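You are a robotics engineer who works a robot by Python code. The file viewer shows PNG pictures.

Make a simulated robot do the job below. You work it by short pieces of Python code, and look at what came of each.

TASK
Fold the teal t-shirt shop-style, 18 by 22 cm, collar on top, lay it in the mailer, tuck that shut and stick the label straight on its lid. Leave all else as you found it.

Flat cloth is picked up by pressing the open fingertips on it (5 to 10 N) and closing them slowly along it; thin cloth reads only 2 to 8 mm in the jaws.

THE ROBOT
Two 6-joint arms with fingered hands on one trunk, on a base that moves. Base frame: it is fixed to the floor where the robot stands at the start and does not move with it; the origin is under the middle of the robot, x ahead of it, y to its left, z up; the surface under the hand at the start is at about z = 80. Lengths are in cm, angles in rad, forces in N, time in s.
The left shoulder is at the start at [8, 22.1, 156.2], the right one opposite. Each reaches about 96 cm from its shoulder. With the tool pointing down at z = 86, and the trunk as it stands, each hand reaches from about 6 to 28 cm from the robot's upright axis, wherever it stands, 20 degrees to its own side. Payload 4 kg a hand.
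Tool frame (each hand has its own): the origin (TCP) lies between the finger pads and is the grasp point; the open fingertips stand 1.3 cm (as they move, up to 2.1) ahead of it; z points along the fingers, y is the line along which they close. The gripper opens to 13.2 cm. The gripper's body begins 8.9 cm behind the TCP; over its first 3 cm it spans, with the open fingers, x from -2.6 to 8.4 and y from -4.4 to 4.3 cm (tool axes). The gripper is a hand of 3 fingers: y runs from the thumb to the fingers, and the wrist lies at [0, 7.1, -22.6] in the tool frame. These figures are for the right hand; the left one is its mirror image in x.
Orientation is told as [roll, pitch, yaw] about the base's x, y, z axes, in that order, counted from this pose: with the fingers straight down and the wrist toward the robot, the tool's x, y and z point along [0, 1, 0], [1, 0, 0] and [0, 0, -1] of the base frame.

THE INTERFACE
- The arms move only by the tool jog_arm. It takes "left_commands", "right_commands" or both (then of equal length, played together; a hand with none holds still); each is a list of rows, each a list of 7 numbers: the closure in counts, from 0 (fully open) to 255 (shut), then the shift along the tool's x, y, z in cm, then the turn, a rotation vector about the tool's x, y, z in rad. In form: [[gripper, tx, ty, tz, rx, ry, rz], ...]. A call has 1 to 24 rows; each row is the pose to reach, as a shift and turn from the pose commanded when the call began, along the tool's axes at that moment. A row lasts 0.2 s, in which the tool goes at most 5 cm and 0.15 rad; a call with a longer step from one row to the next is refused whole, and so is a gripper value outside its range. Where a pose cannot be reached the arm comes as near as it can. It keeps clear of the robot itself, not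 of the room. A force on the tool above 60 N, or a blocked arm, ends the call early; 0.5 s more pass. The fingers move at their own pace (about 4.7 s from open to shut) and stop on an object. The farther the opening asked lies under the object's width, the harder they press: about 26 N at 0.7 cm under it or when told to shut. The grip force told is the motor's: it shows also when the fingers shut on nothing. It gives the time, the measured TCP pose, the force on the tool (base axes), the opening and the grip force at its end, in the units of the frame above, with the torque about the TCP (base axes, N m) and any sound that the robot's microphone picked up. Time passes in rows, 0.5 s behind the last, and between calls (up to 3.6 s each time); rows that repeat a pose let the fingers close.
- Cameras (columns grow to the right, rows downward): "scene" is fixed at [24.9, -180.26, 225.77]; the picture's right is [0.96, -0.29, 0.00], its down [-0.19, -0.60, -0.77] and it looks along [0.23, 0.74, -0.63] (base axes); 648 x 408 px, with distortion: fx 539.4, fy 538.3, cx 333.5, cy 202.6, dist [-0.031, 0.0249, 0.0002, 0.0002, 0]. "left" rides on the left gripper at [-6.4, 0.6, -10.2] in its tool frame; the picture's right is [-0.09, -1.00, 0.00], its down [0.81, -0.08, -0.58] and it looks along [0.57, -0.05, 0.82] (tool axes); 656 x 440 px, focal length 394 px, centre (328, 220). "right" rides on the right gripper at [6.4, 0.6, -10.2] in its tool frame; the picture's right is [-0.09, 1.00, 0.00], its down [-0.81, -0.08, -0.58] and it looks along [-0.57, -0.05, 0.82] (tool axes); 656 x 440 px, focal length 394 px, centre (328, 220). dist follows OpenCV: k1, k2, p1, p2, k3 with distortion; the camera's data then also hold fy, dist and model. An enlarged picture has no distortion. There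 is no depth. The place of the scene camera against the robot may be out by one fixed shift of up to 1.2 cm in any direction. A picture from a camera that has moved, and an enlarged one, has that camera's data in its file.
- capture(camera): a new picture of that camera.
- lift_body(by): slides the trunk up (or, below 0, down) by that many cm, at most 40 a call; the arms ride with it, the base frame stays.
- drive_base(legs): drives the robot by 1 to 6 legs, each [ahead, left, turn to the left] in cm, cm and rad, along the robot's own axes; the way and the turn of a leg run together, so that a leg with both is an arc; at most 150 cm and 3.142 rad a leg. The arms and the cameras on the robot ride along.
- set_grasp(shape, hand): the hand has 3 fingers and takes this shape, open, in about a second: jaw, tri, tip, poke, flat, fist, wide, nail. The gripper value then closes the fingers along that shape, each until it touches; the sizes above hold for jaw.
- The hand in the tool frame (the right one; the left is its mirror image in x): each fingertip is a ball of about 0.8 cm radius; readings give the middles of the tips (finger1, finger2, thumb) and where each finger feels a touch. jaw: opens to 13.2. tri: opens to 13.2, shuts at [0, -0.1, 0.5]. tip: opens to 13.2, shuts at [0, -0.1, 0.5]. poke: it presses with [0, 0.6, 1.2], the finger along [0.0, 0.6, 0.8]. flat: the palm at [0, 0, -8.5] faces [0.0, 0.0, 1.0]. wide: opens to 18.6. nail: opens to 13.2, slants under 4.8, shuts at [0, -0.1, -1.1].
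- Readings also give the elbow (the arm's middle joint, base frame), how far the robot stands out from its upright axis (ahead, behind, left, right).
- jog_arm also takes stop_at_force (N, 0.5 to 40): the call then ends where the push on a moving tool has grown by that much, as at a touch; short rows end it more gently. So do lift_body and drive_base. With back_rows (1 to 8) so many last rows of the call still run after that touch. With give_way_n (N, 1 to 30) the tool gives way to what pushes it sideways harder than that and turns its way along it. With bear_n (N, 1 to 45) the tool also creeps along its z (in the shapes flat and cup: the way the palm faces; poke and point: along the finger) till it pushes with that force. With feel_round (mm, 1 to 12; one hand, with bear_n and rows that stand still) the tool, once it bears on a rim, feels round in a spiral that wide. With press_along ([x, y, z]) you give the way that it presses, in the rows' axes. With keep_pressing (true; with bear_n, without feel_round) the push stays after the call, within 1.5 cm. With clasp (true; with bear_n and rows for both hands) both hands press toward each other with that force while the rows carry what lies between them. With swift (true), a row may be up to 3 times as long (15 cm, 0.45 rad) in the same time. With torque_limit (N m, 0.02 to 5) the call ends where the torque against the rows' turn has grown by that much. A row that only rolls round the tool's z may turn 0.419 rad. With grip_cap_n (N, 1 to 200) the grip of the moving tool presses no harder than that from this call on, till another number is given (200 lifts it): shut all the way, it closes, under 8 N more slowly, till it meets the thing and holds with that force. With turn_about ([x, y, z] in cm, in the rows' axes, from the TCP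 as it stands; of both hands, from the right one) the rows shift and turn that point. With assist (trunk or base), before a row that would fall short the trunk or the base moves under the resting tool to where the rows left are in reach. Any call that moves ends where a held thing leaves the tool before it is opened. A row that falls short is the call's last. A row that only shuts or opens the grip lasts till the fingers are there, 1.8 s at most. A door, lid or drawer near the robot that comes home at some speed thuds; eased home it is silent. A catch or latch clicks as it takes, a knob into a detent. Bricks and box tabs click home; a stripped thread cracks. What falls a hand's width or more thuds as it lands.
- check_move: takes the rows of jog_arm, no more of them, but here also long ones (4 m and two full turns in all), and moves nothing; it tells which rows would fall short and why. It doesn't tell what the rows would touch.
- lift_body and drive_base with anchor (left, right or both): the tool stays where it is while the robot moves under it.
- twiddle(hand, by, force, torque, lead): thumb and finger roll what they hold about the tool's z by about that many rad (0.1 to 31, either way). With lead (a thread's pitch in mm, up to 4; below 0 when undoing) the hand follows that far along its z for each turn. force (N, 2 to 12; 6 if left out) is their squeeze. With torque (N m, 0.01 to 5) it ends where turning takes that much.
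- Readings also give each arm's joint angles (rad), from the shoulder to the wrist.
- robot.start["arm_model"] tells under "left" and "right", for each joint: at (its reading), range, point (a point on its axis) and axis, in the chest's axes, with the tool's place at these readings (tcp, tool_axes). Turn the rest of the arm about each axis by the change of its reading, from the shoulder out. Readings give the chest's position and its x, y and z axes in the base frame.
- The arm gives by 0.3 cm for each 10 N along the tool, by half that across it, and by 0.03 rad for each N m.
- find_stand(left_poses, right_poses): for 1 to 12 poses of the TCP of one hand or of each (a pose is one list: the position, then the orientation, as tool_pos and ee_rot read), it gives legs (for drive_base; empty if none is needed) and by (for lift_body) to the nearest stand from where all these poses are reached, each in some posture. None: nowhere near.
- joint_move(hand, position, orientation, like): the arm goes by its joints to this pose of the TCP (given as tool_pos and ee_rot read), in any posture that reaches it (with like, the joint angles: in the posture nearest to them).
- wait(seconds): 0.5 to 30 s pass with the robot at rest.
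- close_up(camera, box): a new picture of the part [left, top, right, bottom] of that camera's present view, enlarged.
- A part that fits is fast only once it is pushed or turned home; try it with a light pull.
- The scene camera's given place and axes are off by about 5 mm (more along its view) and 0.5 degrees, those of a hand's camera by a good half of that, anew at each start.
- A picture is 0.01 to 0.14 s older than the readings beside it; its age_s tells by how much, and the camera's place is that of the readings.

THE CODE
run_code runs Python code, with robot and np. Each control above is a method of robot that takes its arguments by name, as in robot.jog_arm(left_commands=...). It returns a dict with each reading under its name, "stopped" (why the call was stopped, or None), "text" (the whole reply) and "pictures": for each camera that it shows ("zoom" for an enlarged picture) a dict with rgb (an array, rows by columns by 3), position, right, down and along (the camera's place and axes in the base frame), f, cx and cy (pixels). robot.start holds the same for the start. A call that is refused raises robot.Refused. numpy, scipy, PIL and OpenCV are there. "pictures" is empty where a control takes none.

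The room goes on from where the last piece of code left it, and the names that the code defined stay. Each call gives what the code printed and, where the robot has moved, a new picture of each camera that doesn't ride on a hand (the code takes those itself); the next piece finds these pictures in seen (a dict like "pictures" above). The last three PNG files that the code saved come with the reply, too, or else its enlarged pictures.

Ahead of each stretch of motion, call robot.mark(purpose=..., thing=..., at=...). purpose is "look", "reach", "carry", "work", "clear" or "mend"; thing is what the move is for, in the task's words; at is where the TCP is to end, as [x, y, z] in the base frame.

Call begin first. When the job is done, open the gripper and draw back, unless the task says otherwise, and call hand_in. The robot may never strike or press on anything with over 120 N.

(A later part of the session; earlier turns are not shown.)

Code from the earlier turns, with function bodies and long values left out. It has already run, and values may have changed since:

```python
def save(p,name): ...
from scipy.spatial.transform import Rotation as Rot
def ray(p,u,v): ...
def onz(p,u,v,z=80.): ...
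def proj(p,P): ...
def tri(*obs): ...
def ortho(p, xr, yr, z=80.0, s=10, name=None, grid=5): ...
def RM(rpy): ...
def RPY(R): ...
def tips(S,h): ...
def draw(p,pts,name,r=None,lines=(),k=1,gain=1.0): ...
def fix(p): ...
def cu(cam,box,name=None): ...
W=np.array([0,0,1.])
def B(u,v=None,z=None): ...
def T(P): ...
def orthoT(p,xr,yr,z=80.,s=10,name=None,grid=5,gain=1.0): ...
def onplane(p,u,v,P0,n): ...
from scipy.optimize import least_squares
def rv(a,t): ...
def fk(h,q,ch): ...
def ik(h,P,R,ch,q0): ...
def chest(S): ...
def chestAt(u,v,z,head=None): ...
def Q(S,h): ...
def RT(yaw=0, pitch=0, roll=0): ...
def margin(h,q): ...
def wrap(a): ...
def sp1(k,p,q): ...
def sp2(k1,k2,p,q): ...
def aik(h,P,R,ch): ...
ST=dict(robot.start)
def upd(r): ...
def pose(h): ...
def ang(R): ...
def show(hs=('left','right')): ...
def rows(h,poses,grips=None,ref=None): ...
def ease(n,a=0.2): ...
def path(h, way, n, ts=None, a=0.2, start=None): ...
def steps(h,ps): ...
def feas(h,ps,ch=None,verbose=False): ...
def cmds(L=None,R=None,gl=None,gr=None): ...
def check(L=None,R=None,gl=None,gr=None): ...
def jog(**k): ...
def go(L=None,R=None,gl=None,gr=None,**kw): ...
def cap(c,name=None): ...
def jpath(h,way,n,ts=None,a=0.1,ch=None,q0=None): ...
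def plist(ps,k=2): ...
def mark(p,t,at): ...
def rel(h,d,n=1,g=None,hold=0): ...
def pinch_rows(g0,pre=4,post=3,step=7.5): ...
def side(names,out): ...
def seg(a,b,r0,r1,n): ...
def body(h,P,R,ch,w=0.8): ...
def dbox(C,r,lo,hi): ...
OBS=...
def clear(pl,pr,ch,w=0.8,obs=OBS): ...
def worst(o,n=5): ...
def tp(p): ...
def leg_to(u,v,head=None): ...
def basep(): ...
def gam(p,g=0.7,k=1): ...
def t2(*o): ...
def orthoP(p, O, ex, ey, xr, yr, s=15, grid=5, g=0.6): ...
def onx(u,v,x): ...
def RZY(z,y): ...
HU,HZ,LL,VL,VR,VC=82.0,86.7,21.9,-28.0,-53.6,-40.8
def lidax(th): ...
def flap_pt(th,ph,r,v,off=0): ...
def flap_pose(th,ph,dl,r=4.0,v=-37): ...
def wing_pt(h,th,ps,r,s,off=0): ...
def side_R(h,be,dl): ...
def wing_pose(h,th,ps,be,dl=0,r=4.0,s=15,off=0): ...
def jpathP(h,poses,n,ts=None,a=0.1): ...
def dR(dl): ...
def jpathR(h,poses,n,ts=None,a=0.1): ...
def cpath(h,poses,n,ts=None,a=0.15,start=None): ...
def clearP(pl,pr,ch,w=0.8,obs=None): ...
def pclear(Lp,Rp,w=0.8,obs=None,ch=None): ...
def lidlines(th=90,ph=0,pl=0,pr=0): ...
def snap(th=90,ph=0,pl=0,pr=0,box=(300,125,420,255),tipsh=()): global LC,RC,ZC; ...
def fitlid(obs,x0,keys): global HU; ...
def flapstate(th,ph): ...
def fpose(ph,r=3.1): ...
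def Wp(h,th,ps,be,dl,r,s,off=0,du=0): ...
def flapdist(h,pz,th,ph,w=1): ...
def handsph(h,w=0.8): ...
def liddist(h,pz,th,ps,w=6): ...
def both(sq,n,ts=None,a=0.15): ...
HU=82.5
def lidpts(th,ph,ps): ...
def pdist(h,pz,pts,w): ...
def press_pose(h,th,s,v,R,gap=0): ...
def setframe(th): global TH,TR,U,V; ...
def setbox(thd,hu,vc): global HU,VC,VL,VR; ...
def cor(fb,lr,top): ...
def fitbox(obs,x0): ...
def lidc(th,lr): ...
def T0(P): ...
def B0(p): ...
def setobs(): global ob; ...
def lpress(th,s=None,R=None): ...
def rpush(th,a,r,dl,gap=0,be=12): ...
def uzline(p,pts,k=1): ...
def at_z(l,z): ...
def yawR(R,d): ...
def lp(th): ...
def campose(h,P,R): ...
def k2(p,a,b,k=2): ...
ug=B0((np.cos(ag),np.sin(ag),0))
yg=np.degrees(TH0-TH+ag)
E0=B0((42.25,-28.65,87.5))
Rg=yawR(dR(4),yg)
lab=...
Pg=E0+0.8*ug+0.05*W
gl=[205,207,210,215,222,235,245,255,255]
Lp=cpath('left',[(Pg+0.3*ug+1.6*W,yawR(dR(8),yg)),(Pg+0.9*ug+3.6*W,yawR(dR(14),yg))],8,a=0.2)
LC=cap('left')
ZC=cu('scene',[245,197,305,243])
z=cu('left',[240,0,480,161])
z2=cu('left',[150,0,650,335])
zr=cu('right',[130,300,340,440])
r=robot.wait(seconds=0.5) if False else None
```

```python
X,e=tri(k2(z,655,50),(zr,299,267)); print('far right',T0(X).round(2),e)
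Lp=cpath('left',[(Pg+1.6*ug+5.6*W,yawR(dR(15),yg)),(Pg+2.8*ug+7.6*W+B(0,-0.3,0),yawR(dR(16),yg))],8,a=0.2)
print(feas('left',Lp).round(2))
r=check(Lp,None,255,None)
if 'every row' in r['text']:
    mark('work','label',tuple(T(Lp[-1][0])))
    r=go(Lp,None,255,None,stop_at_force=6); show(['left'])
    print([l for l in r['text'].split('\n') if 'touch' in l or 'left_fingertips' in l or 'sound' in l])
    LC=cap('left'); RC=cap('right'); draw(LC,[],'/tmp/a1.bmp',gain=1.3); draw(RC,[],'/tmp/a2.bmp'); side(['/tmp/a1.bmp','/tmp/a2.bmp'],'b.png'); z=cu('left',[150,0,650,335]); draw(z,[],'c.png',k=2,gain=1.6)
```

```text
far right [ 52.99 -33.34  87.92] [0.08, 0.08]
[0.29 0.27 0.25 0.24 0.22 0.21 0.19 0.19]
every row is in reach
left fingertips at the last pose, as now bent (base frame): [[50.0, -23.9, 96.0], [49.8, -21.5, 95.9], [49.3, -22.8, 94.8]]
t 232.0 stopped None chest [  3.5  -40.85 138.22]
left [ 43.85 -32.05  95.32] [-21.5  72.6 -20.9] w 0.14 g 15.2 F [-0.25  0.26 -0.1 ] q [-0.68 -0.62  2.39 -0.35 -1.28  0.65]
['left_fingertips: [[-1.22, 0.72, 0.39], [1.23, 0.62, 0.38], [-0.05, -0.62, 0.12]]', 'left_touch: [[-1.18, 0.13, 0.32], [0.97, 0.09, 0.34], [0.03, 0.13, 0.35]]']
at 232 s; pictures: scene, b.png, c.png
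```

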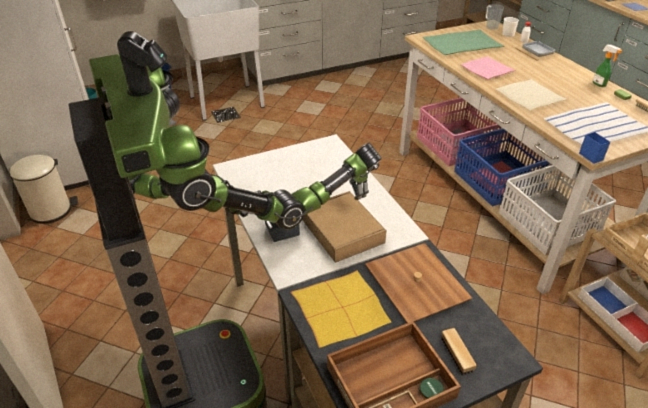

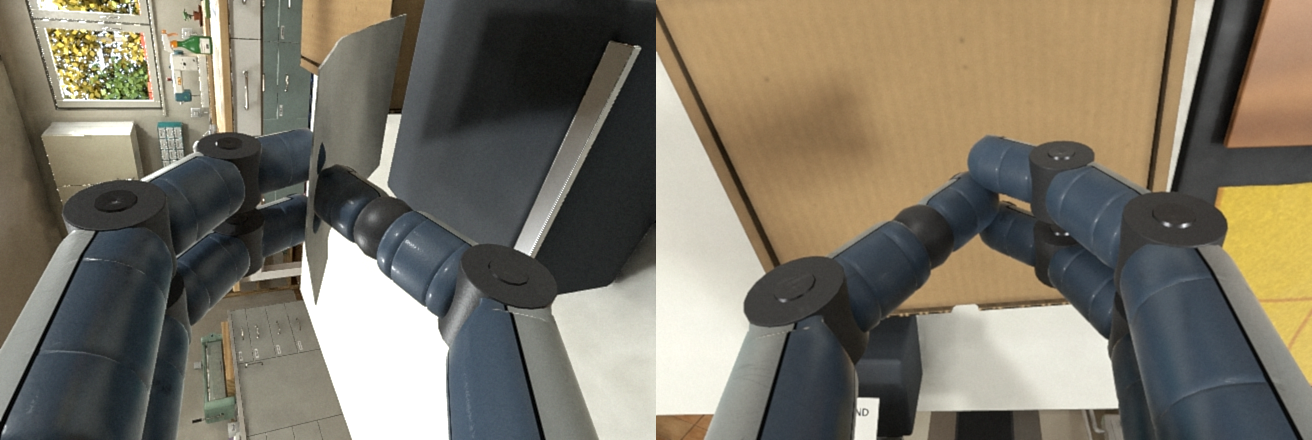

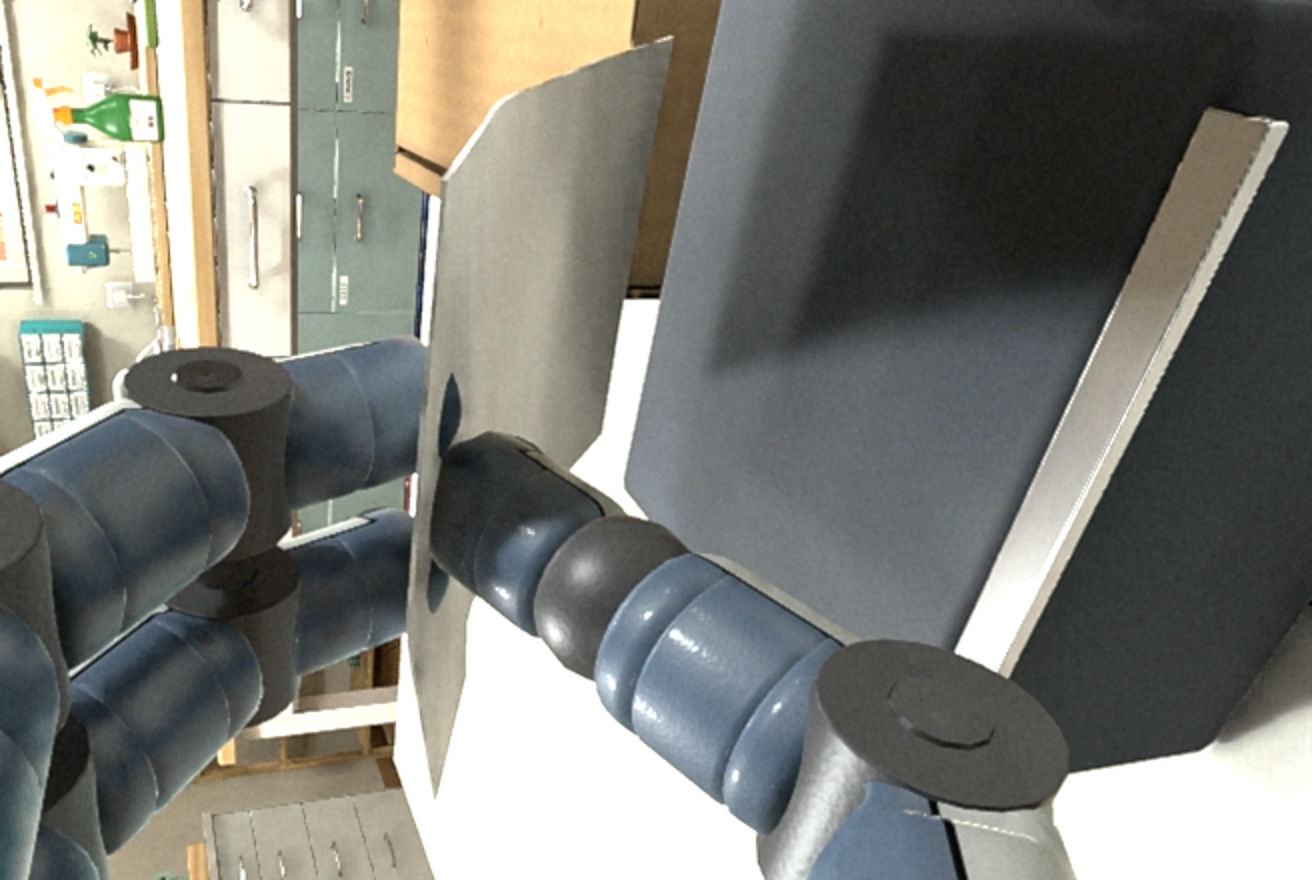

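```python
PL,RL_=pose('left')
def labpts(x,P,R,LW=7.7,LN=11.4):
    x0,y0,z0,ps,p1,ro,p2,a=x
    Rl=R@rv(np.array([1.,0,0]),np.radians(p1))@rv(np.array([0,1.,0]),np.radians(ps))@rv(np.array([0,0,1.]),np.radians(ro))
    E=P+R@np.array([x0,y0,z0]); ex,ey,ez=Rl.T
    e2=np.cos(np.radians(p2))*ez-np.sin(np.radians(p2))*ey
    M=E+a*ez; F=M+(LN-a)*e2; w=ex*LW/2
    return dict(nl=E+w,nr=E-w,ml=M+w,mr=M-w,fl=F+w,fr=F-w)
ob_=[(k2(z,443,180),'nr'),(k2(z,434,798),'nl'),(k2(z,503,100),'mr'),(k2(z,672,37),'fr'),(k2(z,604,435),'fl'),((RC,222,398),'fr')]
def res(x):
    d=labpts(x,PL,RL_); e=[]
    for (p,a,b),k in ob_:
        dist=(d[k]-p['position'])@p['along']; e+=list((proj(p,d[k])-np.array([a,b]))*dist/p['f'])
    return np.r_[e,0.3*(x[2]+0.8)]
s=least_squares(res,[0,0.3,-0.8,0,11,0,25,5.7]); xl=s.x; print(xl.round(2),res(xl).round(2))
d=labpts(xl,PL,RL_); print({k:T(v).round(2).tolist() for k,v in d.items()})
print('far edge dir',np.degrees(np.arctan2(-T(d['fl']-d['fr'])[0],T(d['fl']-d['fr'])[1])).round(2),'hand yaw',yg)
ZB=cu('scene',[295,185,395,265]); ln=lidlines(0,90,90,90); draw(ZB,[],'c.png',k=2,lines=[ln[0],ln[-1]])
orthoT(RC,(54,86),(-62,-26),z=86.8,s=28,name='b.png',grid=2)
```

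```text
[-0.24  0.36 -1.1  -0.25  6.88 -2.18 17.53  4.06] [ 0.09  0.03 -0.12  0.17 -0.04 -0.06 -0.08 -0.12  0.07  0.   -0.04 -0.14
 -0.09]
{'nl': [43.26, -28.35, 95.81], 'nr': [42.5, -36.01, 96.13], 'ml': [46.97, -28.79, 94.22], 'mr': [46.21, -36.44, 94.54], 'fl': [52.49, -29.54, 89.45], 'fr': [51.73, -37.19, 89.77]}
far edge dir -5.67 hand yaw -6.577144782908041
at 232 s; pictures: c.png, b.png
```

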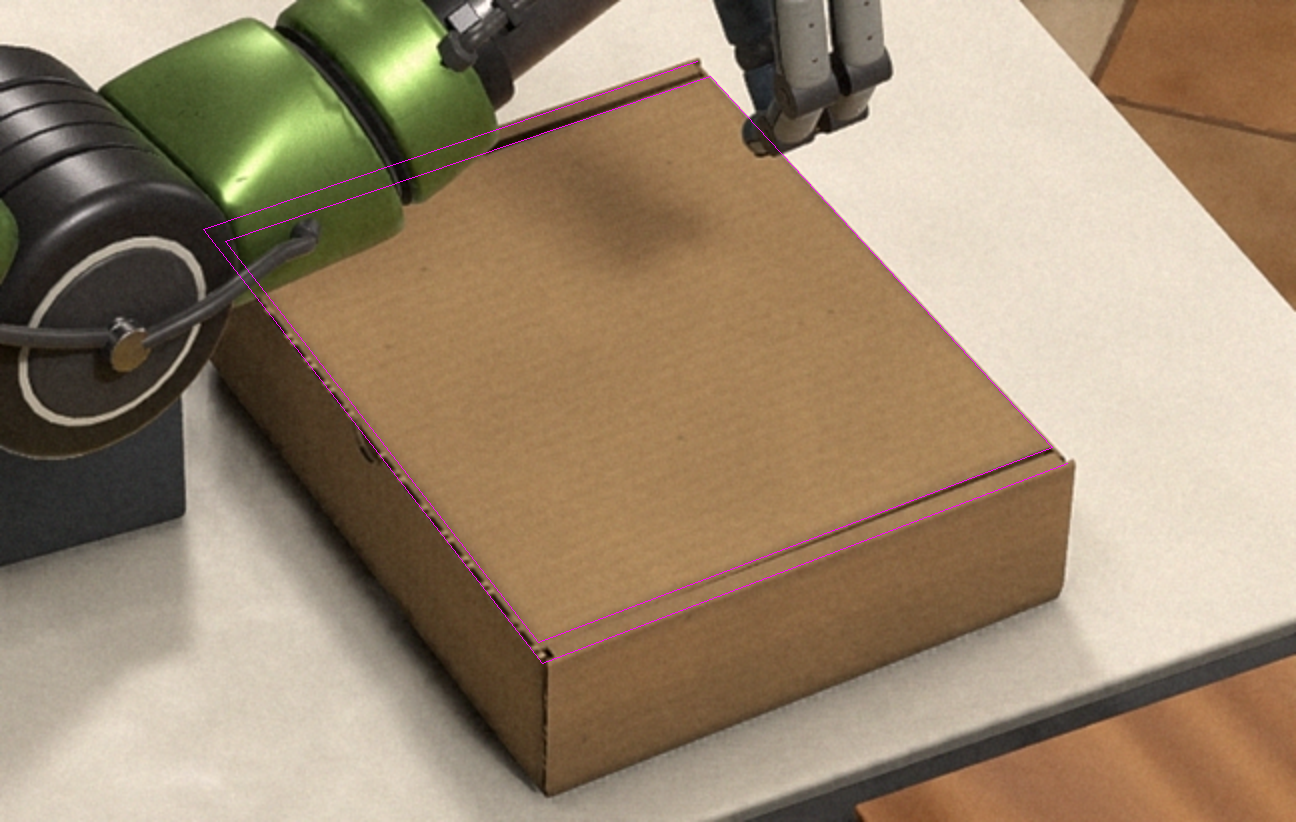

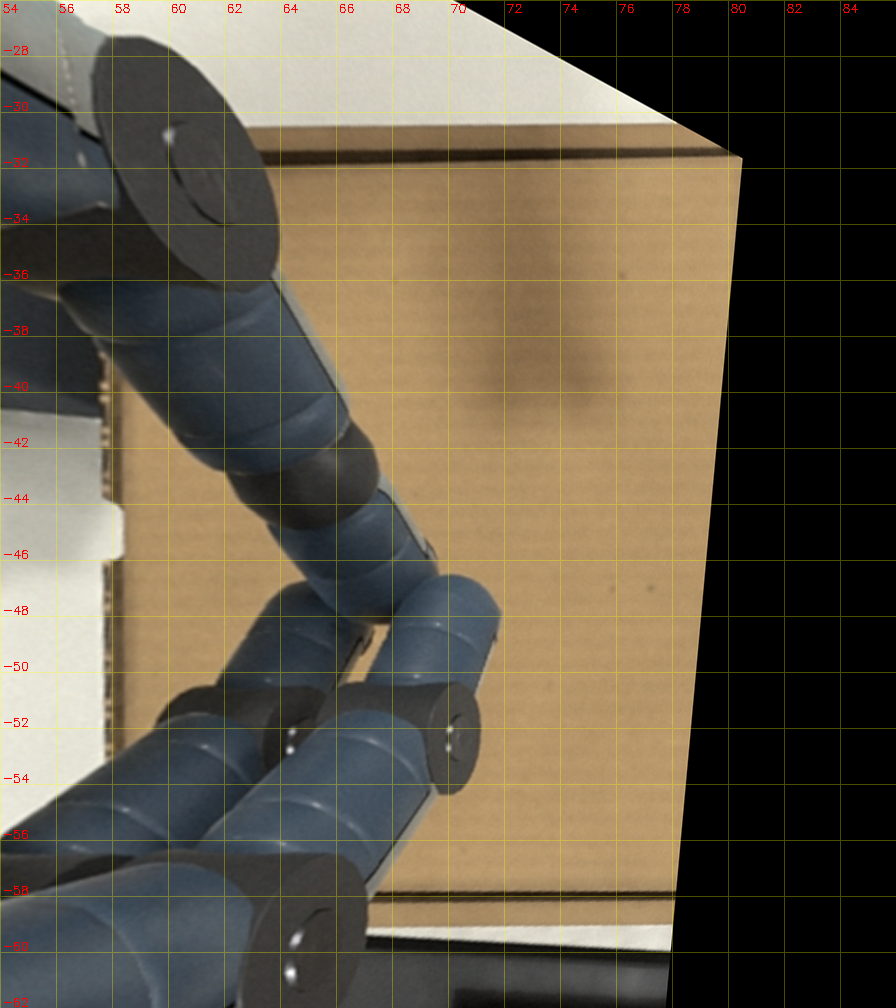

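```python
setbox(11.65,80.3,-45.05); setobs(); OBS['lidtop']=((HU-22.3,VR-1.1,80),(HU+0.2,VL+1.1,86.9)); ob2={k:OBS[k] for k in ('block','table','lidtop')}
ZLID=86.8; UC=HU-11.0; UF=UC+5.7
def Rrel(x): return rv(np.array([1.,0,0]),np.radians(x[4]))@rv(np.array([0,1.,0]),np.radians(x[3]))@rv(np.array([0,0,1.]),np.radians(x[5]))
def lpose(u,h,pl,dv=0,dyaw=0):
    # pinch point of the label (1.4 from its near edge) at u, h over the lid; near strip pitched pl
    Rl=yawR(dR(pl),dyaw); R=Rl@Rrel(xl).T
    pin=np.array(xl[:3])+1.4*Rrel(xl)[:,2]
    return B(u,VC+dv,ZLID+h)-R@pin,R
hov=lpose(UF-7.86,6.03+1.6,25)
PL,RL_=pose('left')
mid=lpose(54.5,10.0,24,dv=7.5,dyaw=-3.5)
Lp=cpath('left',[mid,hov],14,ts=[0.45,1],a=0.3)
Rp=cpath('right',[(B(UF+0.5,VC-0.5,96.5),RT(-90,2,0))],14,a=0.3)
gr=[float(g) for g in np.linspace(250,185,14)]
pclear(Lp,Rp,3.6,ob2); print(feas('left',Lp).round(2))
print([round(min(T(v)[2] for v in labpts(xl,*p).values()),1) for p in Lp])
print({k:T(v).round(2).tolist() for k,v in labpts(xl,*hov).items()})
fin=lpose(UF-9.55,2.45,39); pclear([fin],[(B(UF-2,VC,87.9),RT(-90,0,0))],1.0,ob2)
r=check(Lp,Rp,255,gr)
if 'every row' in r['text']:
    mark('carry','label',tuple(T(fin[0])))
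    r=go(Lp,Rp,255,gr); show(['left','right'])
    LC=cap('left'); RC=cap('right'); ZB=cu('scene',[305,185,385,250])
    def lablines(x,P,R):
        d=labpts(x,P,R); return [[d[k] for k in ('nl','nr','mr','fr','fl','ml','nl')]]
    tgt=[lab(B(UF-11.4,VC,ZLID),B(1,0,0))]; ln=lidlines(0,90,90,90); ln=[ln[0],ln[-1]]+tgt+lablines(xl,*pose('left'))
    draw(LC,[],'/tmp/a1.bmp',lines=ln,gain=1.2); draw(RC,[],'/tmp/a2.bmp',lines=ln); side(['/tmp/a1.bmp','/tmp/a2.bmp'],'b.png'); draw(ZB,[],'c.png',k=2,lines=ln)
```

```text
{'qL': 1.9, 'Llidtop': 3.1, 'Lblock': 3.3, 'qR': 3.4, 'hh': 4.7, 'Rlidtop': 8.3, 'Ltable': 9.5} [2.47 0.01] [0.38 0.  ]
[0.19 0.2  0.23 0.26 0.3  0.36 0.42 0.48 0.52 0.53 0.55 0.56 0.58 0.59]
[np.float64(89.6), np.float64(89.9), np.float64(90.2), np.float64(90.5), np.float64(90.7), np.float64(90.8), np.float64(90.8), np.float64(90.7), np.float64(90.4), np.float64(89.9), np.float64(89.4), np.float64(88.9), np.float64(88.6), np.float64(88.3)]
{'nl': [65.87, -41.2, 95.02], 'nr': [65.87, -48.9, 95.02], 'ml': [69.55, -41.2, 93.3], 'mr': [69.55, -48.9, 93.3], 'fl': [74.96, -41.2, 88.35], 'fr': [74.96, -48.9, 88.35]}
{'Rlidtop': -0.3, 'Llidtop': -0.1, 'hh': 2.6, 'qL': 4.3, 'Lblock': 5.4, 'qR': 5.9, 'Rtable': 6.2} [25.54  0.3 ] [11.66  0.07]
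every row is in reach
left fingertips at the last pose, as now bent (base frame): [[75.3, -31.6, 94.9], [74.8, -29.2, 94.9], [74.5, -30.5, 93.8]]
right fingertips at the last pose, as now bent (base frame): [[84.4, -29.4, 96.0], [82.1, -30.0, 95.9], [83.0, -28.9, 96.2]]
t 235.2 stopped None chest [  3.45 -40.96 138.22]
left [ 66.81 -44.96  94.4 ] [-2.5 71.9 -0.1] w 0.24 g 14.8 F [-0.59  0.12  0.5 ] q [-0.57  0.15  1.72 -0.35 -1.43  0.59]
right [ 75.49 -45.55  96.49] [-90.1   1.9   0.1] w 3.52 g 0.1 F [ 0.59 -0.12 -3.4 ] q [-0.23  0.88  0.86  0.68 -1.57  1.78]
at 235 s; pictures: scene, b.png, c.png
```

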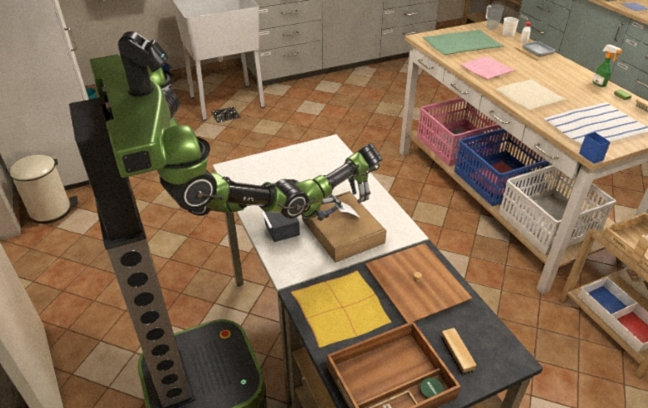

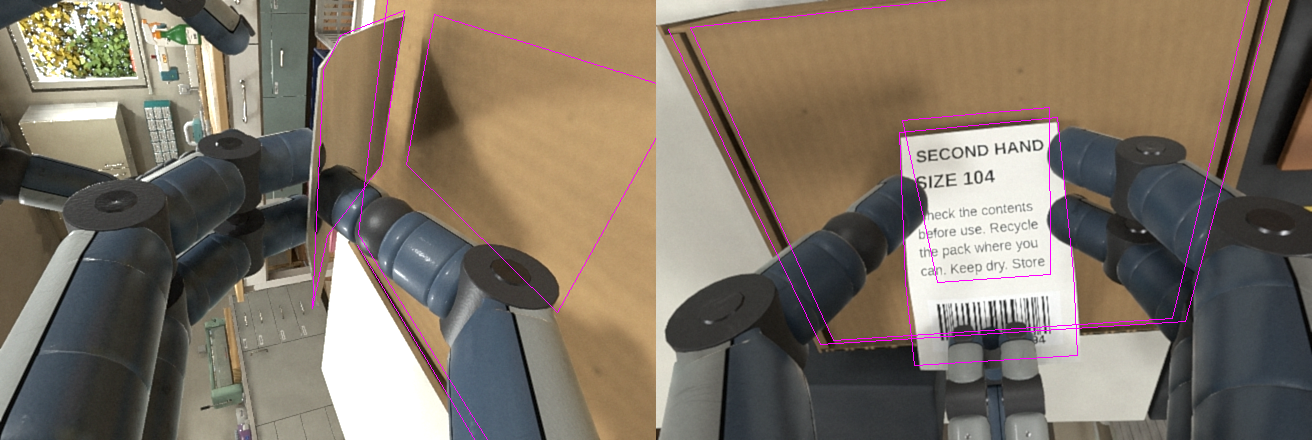

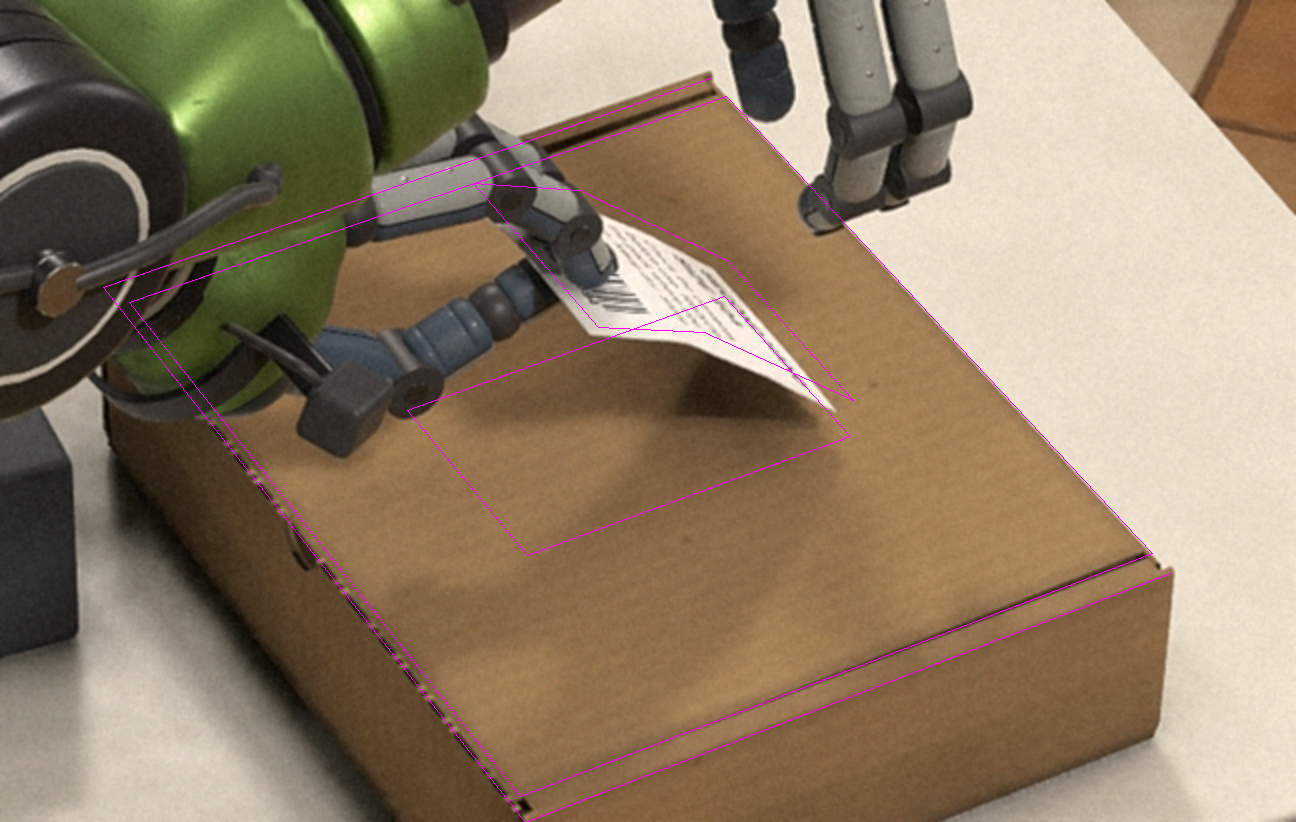

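```python
PL,RL_=pose('left')
ob_=[((RC,245,133),'fl'),((RC,404,123),'fr'),((RC,263,370),'nl'),((RC,425,357),'nr'),(k2(ZB,835,410),'fr'),(k2(ZB,715,269),'fl'),(k2(ZB,591,335),'nr'),(k2(ZB,692,345),'mr'),((LC,405,11),'fr'),((LC,380,168),'fl'),((LC,318,68),'nr'),((LC,338,38),'mr')]
s=least_squares(res,xl); x2=s.x; print(x2.round(2),res(x2).round(2))
d=labpts(x2,PL,RL_); print({k:T(v).round(2).tolist() for k,v in d.items()})
for k in ('fl','fr','nr'):
    X,e=tri(*[o for o,kk in ob_ if kk==k]); print(k,T(X).round(2),e)
e=T(d['fl']-d['fr']); print('yaw',np.degrees(np.arctan2(-e[0],e[1])).round(2),'roll',np.degrees(np.arctan2(e[2],e[1])).round(2))
# box edges in the same right-camera picture
for nm,pp in (('left outer',((6,29),(120,258))),('right gap',((612,3),(563,170))),('front',((168,350),(500,330)))):
    a,b=[T(onz(RC,*q,86.8)) for q in pp]; print(nm,a.round(2),b.round(2),(np.degrees(np.arctan2(*(a-b)[[1,0]]))+45)%90-45)
orthoT(RC,(54,86),(-62,-26),z=86.8,s=24,name='b.png',grid=2)
```

```text
[-0.37  0.38 -1.35 -0.05  7.41 -1.22 17.11  3.78] [ 0.04  0.25 -0.1   0.03 -0.06  0.04 -0.02  0.11  0.31 -0.08  0.17 -0.18
  0.05 -0.1  -0.02 -0.23  0.22 -0.01  0.18 -0.05  0.18 -0.03  0.16 -0.08
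 -0.16]
{'nl': [65.66, -41.49, 95.24], 'nr': [65.62, -49.19, 95.08], 'ml': [69.07, -41.47, 93.61], 'mr': [69.03, -49.17, 93.46], 'fl': [74.68, -41.4, 88.45], 'fr': [74.64, -49.1, 88.3]}
fl [ 74.75 -41.33  88.38] [0.16, 0.25, 0.21]
fr [ 74.53 -49.12  88.43] [0.18, 0.25, 0.16]
nr [ 65.64 -49.19  95.1 ] [0.1, 0.12, 0.16]
yaw -0.3 roll 1.13
left outer [ 80.37 -30.96  86.8 ] [ 66.69 -31.02  86.8 ] 0.28112441972345437
right gap [ 78.8  -58.66  86.8 ] [ 70.52 -58.38  86.8 ] -1.959506165109545
front [ 57.43 -31.24  86.8 ] [ 57.42 -56.74  86.8 ] -0.030836685665633468
at 235 s; pictures: b.png
```

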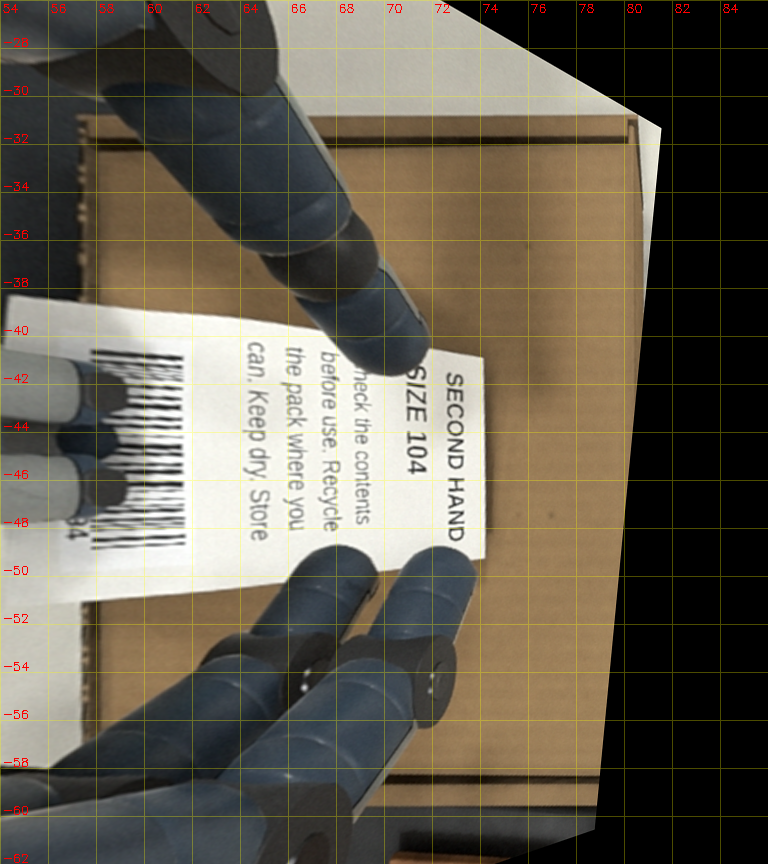

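```python
xl=x2.copy()
def lpose(u,h,pl,dv=0,dyaw=0):
    Rl=yawR(dR(pl),dyaw); R=Rl@Rrel(xl).T
    pin=np.array(xl[:3])+1.6*Rrel(xl)[:,2]
    return B(u,VC+dv,ZLID+h)-R@pin,R
UF=74.9
K=[lpose(UF-7.59,6.08,25.5,-0.15),lpose(UF-8.35,5.2,29,-0.15),lpose(UF-8.85,4.3,32,-0.15),lpose(UF-9.15,3.4,35.5,-0.15),lpose(UF-9.3,2.7,38.5,-0.15)]
Lp=cpath('left',K,14,ts=[0.28,0.48,0.66,0.84,1],a=0.2)
Rp=cpath('right',[(B(74.2,VC-0.2,94.3),RT(-90,1,0)),(B(73.1,VC-0.15,90.4),RT(-90,0,0))],14,ts=[0.5,1],a=0.25)
pclear(Lp,Rp,0.4,ob2); print(feas('left',Lp).round(2),feas('right',Rp).round(2))
r=check(Lp,Rp,255,185)
if 'every row' in r['text']:
    mark('carry','label',tuple(T(Lp[-1][0])))
    r=go(Lp,Rp,255,185); show(['left','right'])
    LC=cap('left'); RC=cap('right'); ZB=cu('scene',[315,192,370,240])
    tgt=[lab(B(UF-11.4,VC-0.15,ZLID),B(1,0,0))]; ln=tgt
    draw(LC,[],'/tmp/a1.bmp',lines=ln,gain=1.2); draw(RC,[],'/tmp/a2.bmp',lines=ln); side(['/tmp/a1.bmp','/tmp/a2.bmp'],'b.png'); draw(ZB,[],'c.png',k=2,lines=ln)
    print([T(p).round(2) for p in tips(ST,'right')])
```

```text
{'Llidtop': 0.3, 'Rlidtop': 2.2, 'hh': 3.1, 'qL': 4.5, 'qR': 4.5, 'Lblock': 5.5, 'Ltable': 6.7} [0.52 0.03] [0.75 0.  ]
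[0.59 0.6  0.62 0.63 0.62 0.6  0.58 0.56 0.54 0.51 0.49 0.47 0.46 0.45] [0.45 0.45 0.45 0.45 0.46 0.46 0.46 0.47 0.48 0.49 0.5  0.51 0.52 0.52]
every row is in reach
left fingertips at the last pose, as now bent (base frame): [[73.9, -31.7, 89.9], [73.4, -29.4, 89.8], [72.8, -30.7, 88.9]]
right fingertips at the last pose, as now bent (base frame): [[82.4, -31.8, 89.8], [80.1, -32.3, 89.8], [80.2, -26.8, 90.0]]
t 239.0 stopped None chest [  3.43 -40.97 138.22]
left [ 65.29 -44.82  89.46] [-1.8 58.9 -0.6] w 0.26 g 15.2 F [-0.36 -0.74  0.9 ] q [-0.54  0.19  1.64 -0.2  -1.56  0.56]
right [ 73.16 -45.25  90.35] [-90.1   0.2  -0.4] w 3.52 g 0.0 F [ 0.15 -0.75 -3.6 ] q [-0.24  0.81  0.81  0.68 -1.49  1.74]
[array([ 74.34, -47.86,  89.76]), array([ 71.96, -47.8 ,  89.74]), array([ 73.2 , -42.49,  89.92])]
at 239 s; pictures: scene, b.png, c.png
```

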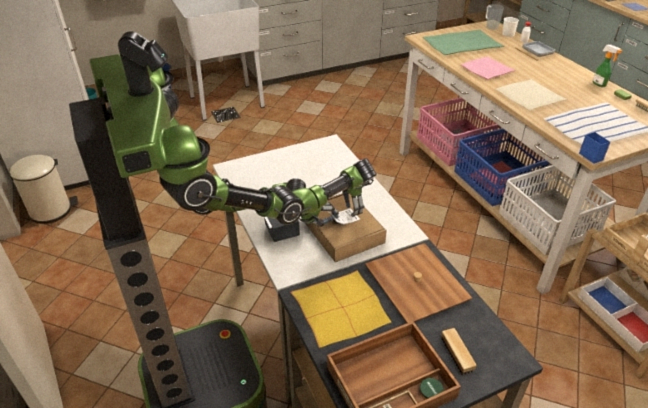

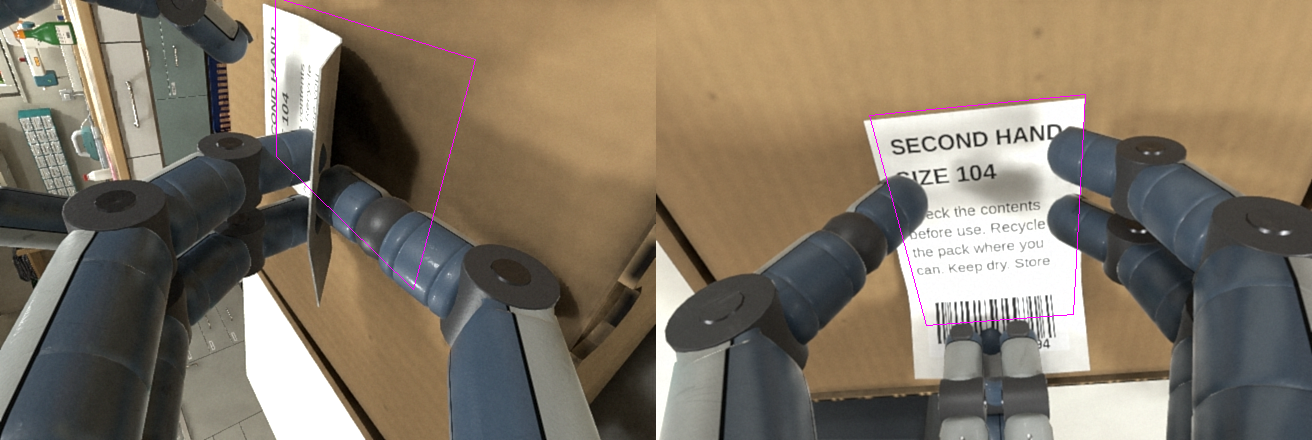

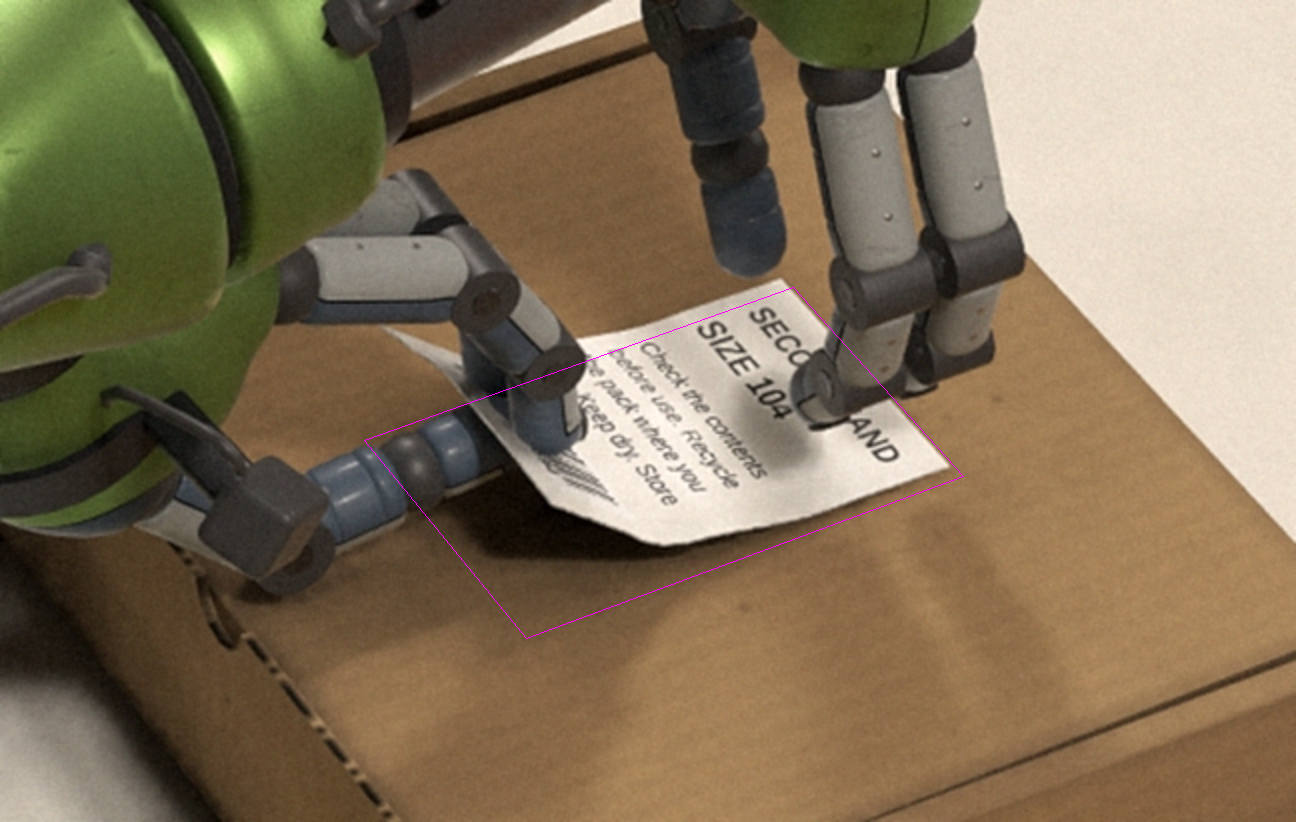

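```python
Rpress=RT(-90,0,-2.2)
Rp=cpath('right',[(B(72.8,VC-0.1,88.9),Rpress)],3,a=0.01)+[(B(72.8,VC-0.1,88.9-0.25*i),Rpress) for i in range(1,7)]
mark('work','label',(72.8,VC-0.1,88.0))
r=go(None,Rp,None,185,stop_at_force=7); show(['left','right'])
print([l for l in r['text'].split('\n') if 'touch' in l or 'sound' in l]); print([T(p).round(2) for p in tips(ST,'right')])
def lsnap(box=(315,192,370,240),ln=None):
    global LC,RC,ZB
    LC=cap('left'); RC=cap('right'); ZB=cu('scene',list(box)); ln=tgt if ln is None else ln
    draw(LC,[],'/tmp/a1.bmp',lines=ln,gain=1.1); draw(RC,[],'/tmp/a2.bmp',lines=ln); side(['/tmp/a1.bmp','/tmp/a2.bmp'],'b.png'); draw(ZB,[],'c.png',k=2,lines=ln)
lsnap()
```

```text
t 241.5 stopped stopped in row 9 (right hand): the force on the tool changed by as much as was asked; the commanded pose now lies on the row's line, as far along as the tool got chest [  3.43 -40.96 138.21]
left [ 65.33 -44.69  89.46] [-1.8 58.9 -0.6] w 0.26 g 15.1 F [-0.7   0.55  0.2 ] q [-0.54  0.19  1.64 -0.2  -1.56  0.56]
right [ 72.82 -45.07  88.48] [-89.6  -0.2  -1.6] w 3.55 g 0.2 F [0.53 0.6  1.4 ] q [-0.25  0.82  0.75  0.66 -1.46  1.71]
['left_touch: [[-1.22, 0.11, 0.32], [1.01, -0.04, 0.33], [-0.01, -0.04, 0.28]]', 'right_touch: [-, -, [0.53, -2.95, 1.41]]']
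[array([ 74.02, -47.69,  87.94]), array([ 71.64, -47.65,  87.94]), array([ 72.88, -42.36,  87.98])]
at 242 s; pictures: scene, b.png, c.png
```

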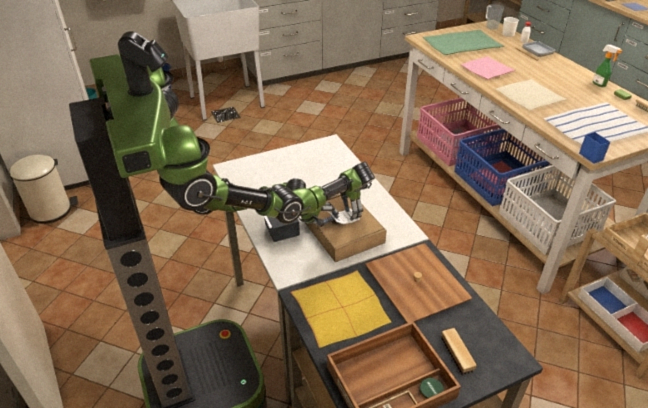

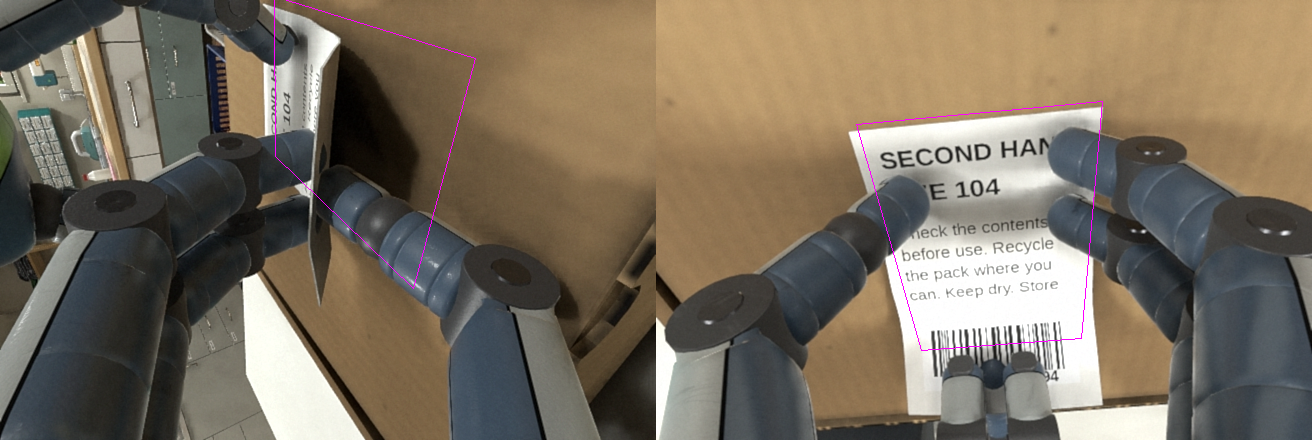

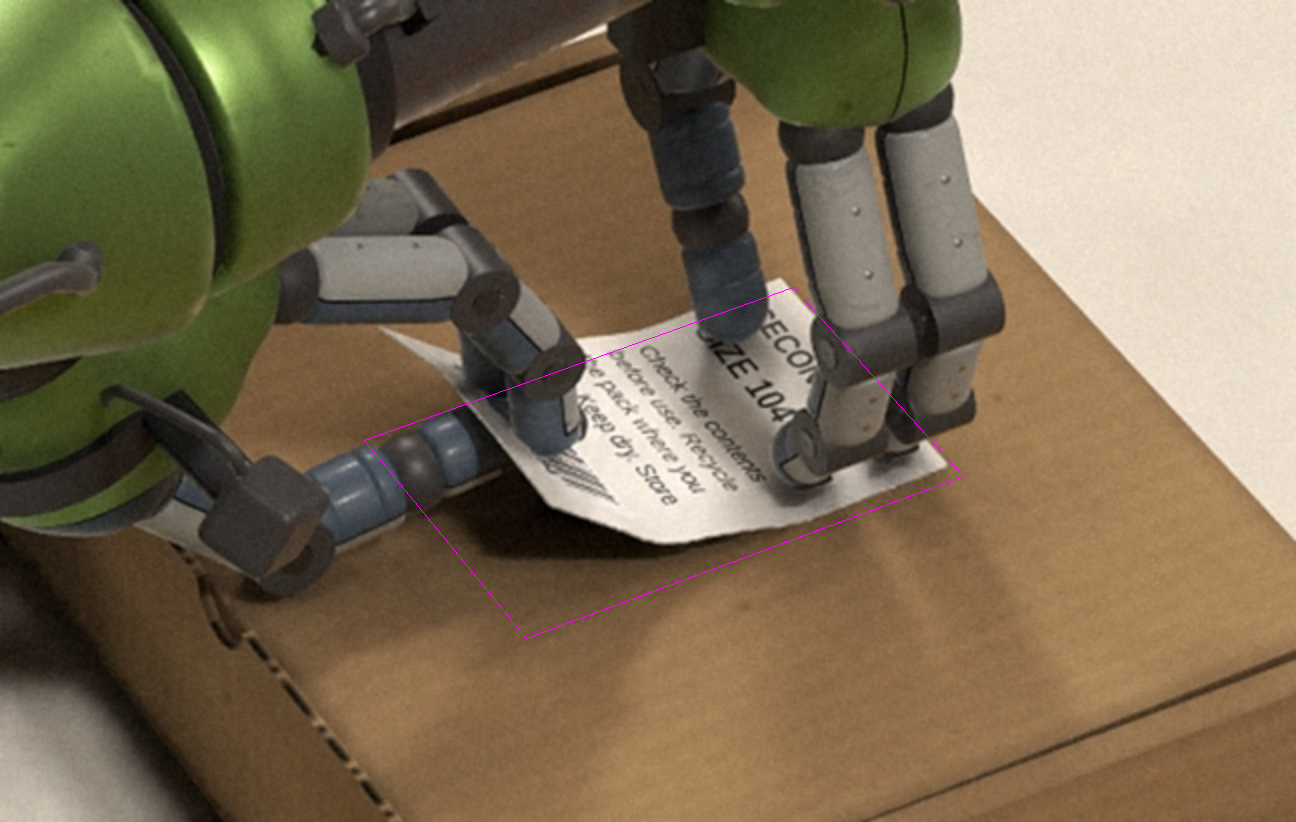

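```python
PL,RL_=pose('left'); PR,RR_=pose('right')
lo=[(0,0,0.15),(0,0,0.35),(-0.1,0,0.55),(-0.6,0,0.95),(-1.3,0,1.35),(-2.2,0,1.6),(-3.3,0.1,1.8),(-4.6,0.5,2.2),(-6.0,1.3,2.9),(-7.2,2.3,3.7),(-8.0,3.1,4.3),(-8.3,3.5,4.6)]
Lp=[(PL+B(np.array(o)),RL_) for o in lo]
gl=[245,235,226,222,220,220,220,220,220,220,220,220]
Rpress=RT(-90,0,-0.6); zc=T(PR)[2]
print(zc)
# rows are relative to the commanded pose: small extra press and roll back
n=len(Lp); Rrows=[[185,0,0,0.15*min(1,(i+1)/4)]+[float(v) for v in Rot.from_matrix(RT(-90,0,-2.2).T@Rpress).as_rotvec()*min(1,(i+1)/4)] for i in range(n)]
c=cmds(Lp,None,gl,None); c['right_commands']=Rrows
pclear(Lp,None,1.6,ob2)
mark('clear','label',tuple(T(Lp[-1][0])))
r=jog(**c); show(['left','right'])
print([l for l in r['text'].split('\n') if 'touch' in l or 'sound' in l]); print([T(p).round(2) for p in tips(ST,'right')])
lsnap()
```

```text
88.48
{'Llidtop': -0.0, 'Rlidtop': 0.3, 'hh': 2.3, 'qL': 2.6, 'Lblock': 4.1, 'qR': 5.7, 'Ltable': 6.4} [1.76 0.  ] [0. 0.]
t 244.5 stopped None chest [  3.32 -40.92 138.22]
left [ 57.03 -41.23  94.09] [-1.8 58.9 -0.6] w 1.77 g 0.0 F [ 0.25 -0.26 -0.4 ] q [-0.59 -0.01  2.02 -0.21 -1.75  0.57]
right [ 72.77 -45.11  88.43] [-89.6  -0.2  -0.2] w 3.71 g 0.2 F [-0.6   1.04  4.6 ] q [-0.24  0.81  0.75  0.69 -1.45  1.7 ]
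['left_touch: [-, -, [-0.01, -0.9, 0.21]]', 'right_touch: [[1.66, 2.53, 1.46], -, [0.55, -3.04, 1.39]]']
[array([ 73.96, -47.73,  87.95]), array([ 71.54, -47.69,  87.98]), array([ 72.83, -42.38,  88.  ])]
at 245 s; pictures: scene, b.png, c.png
```

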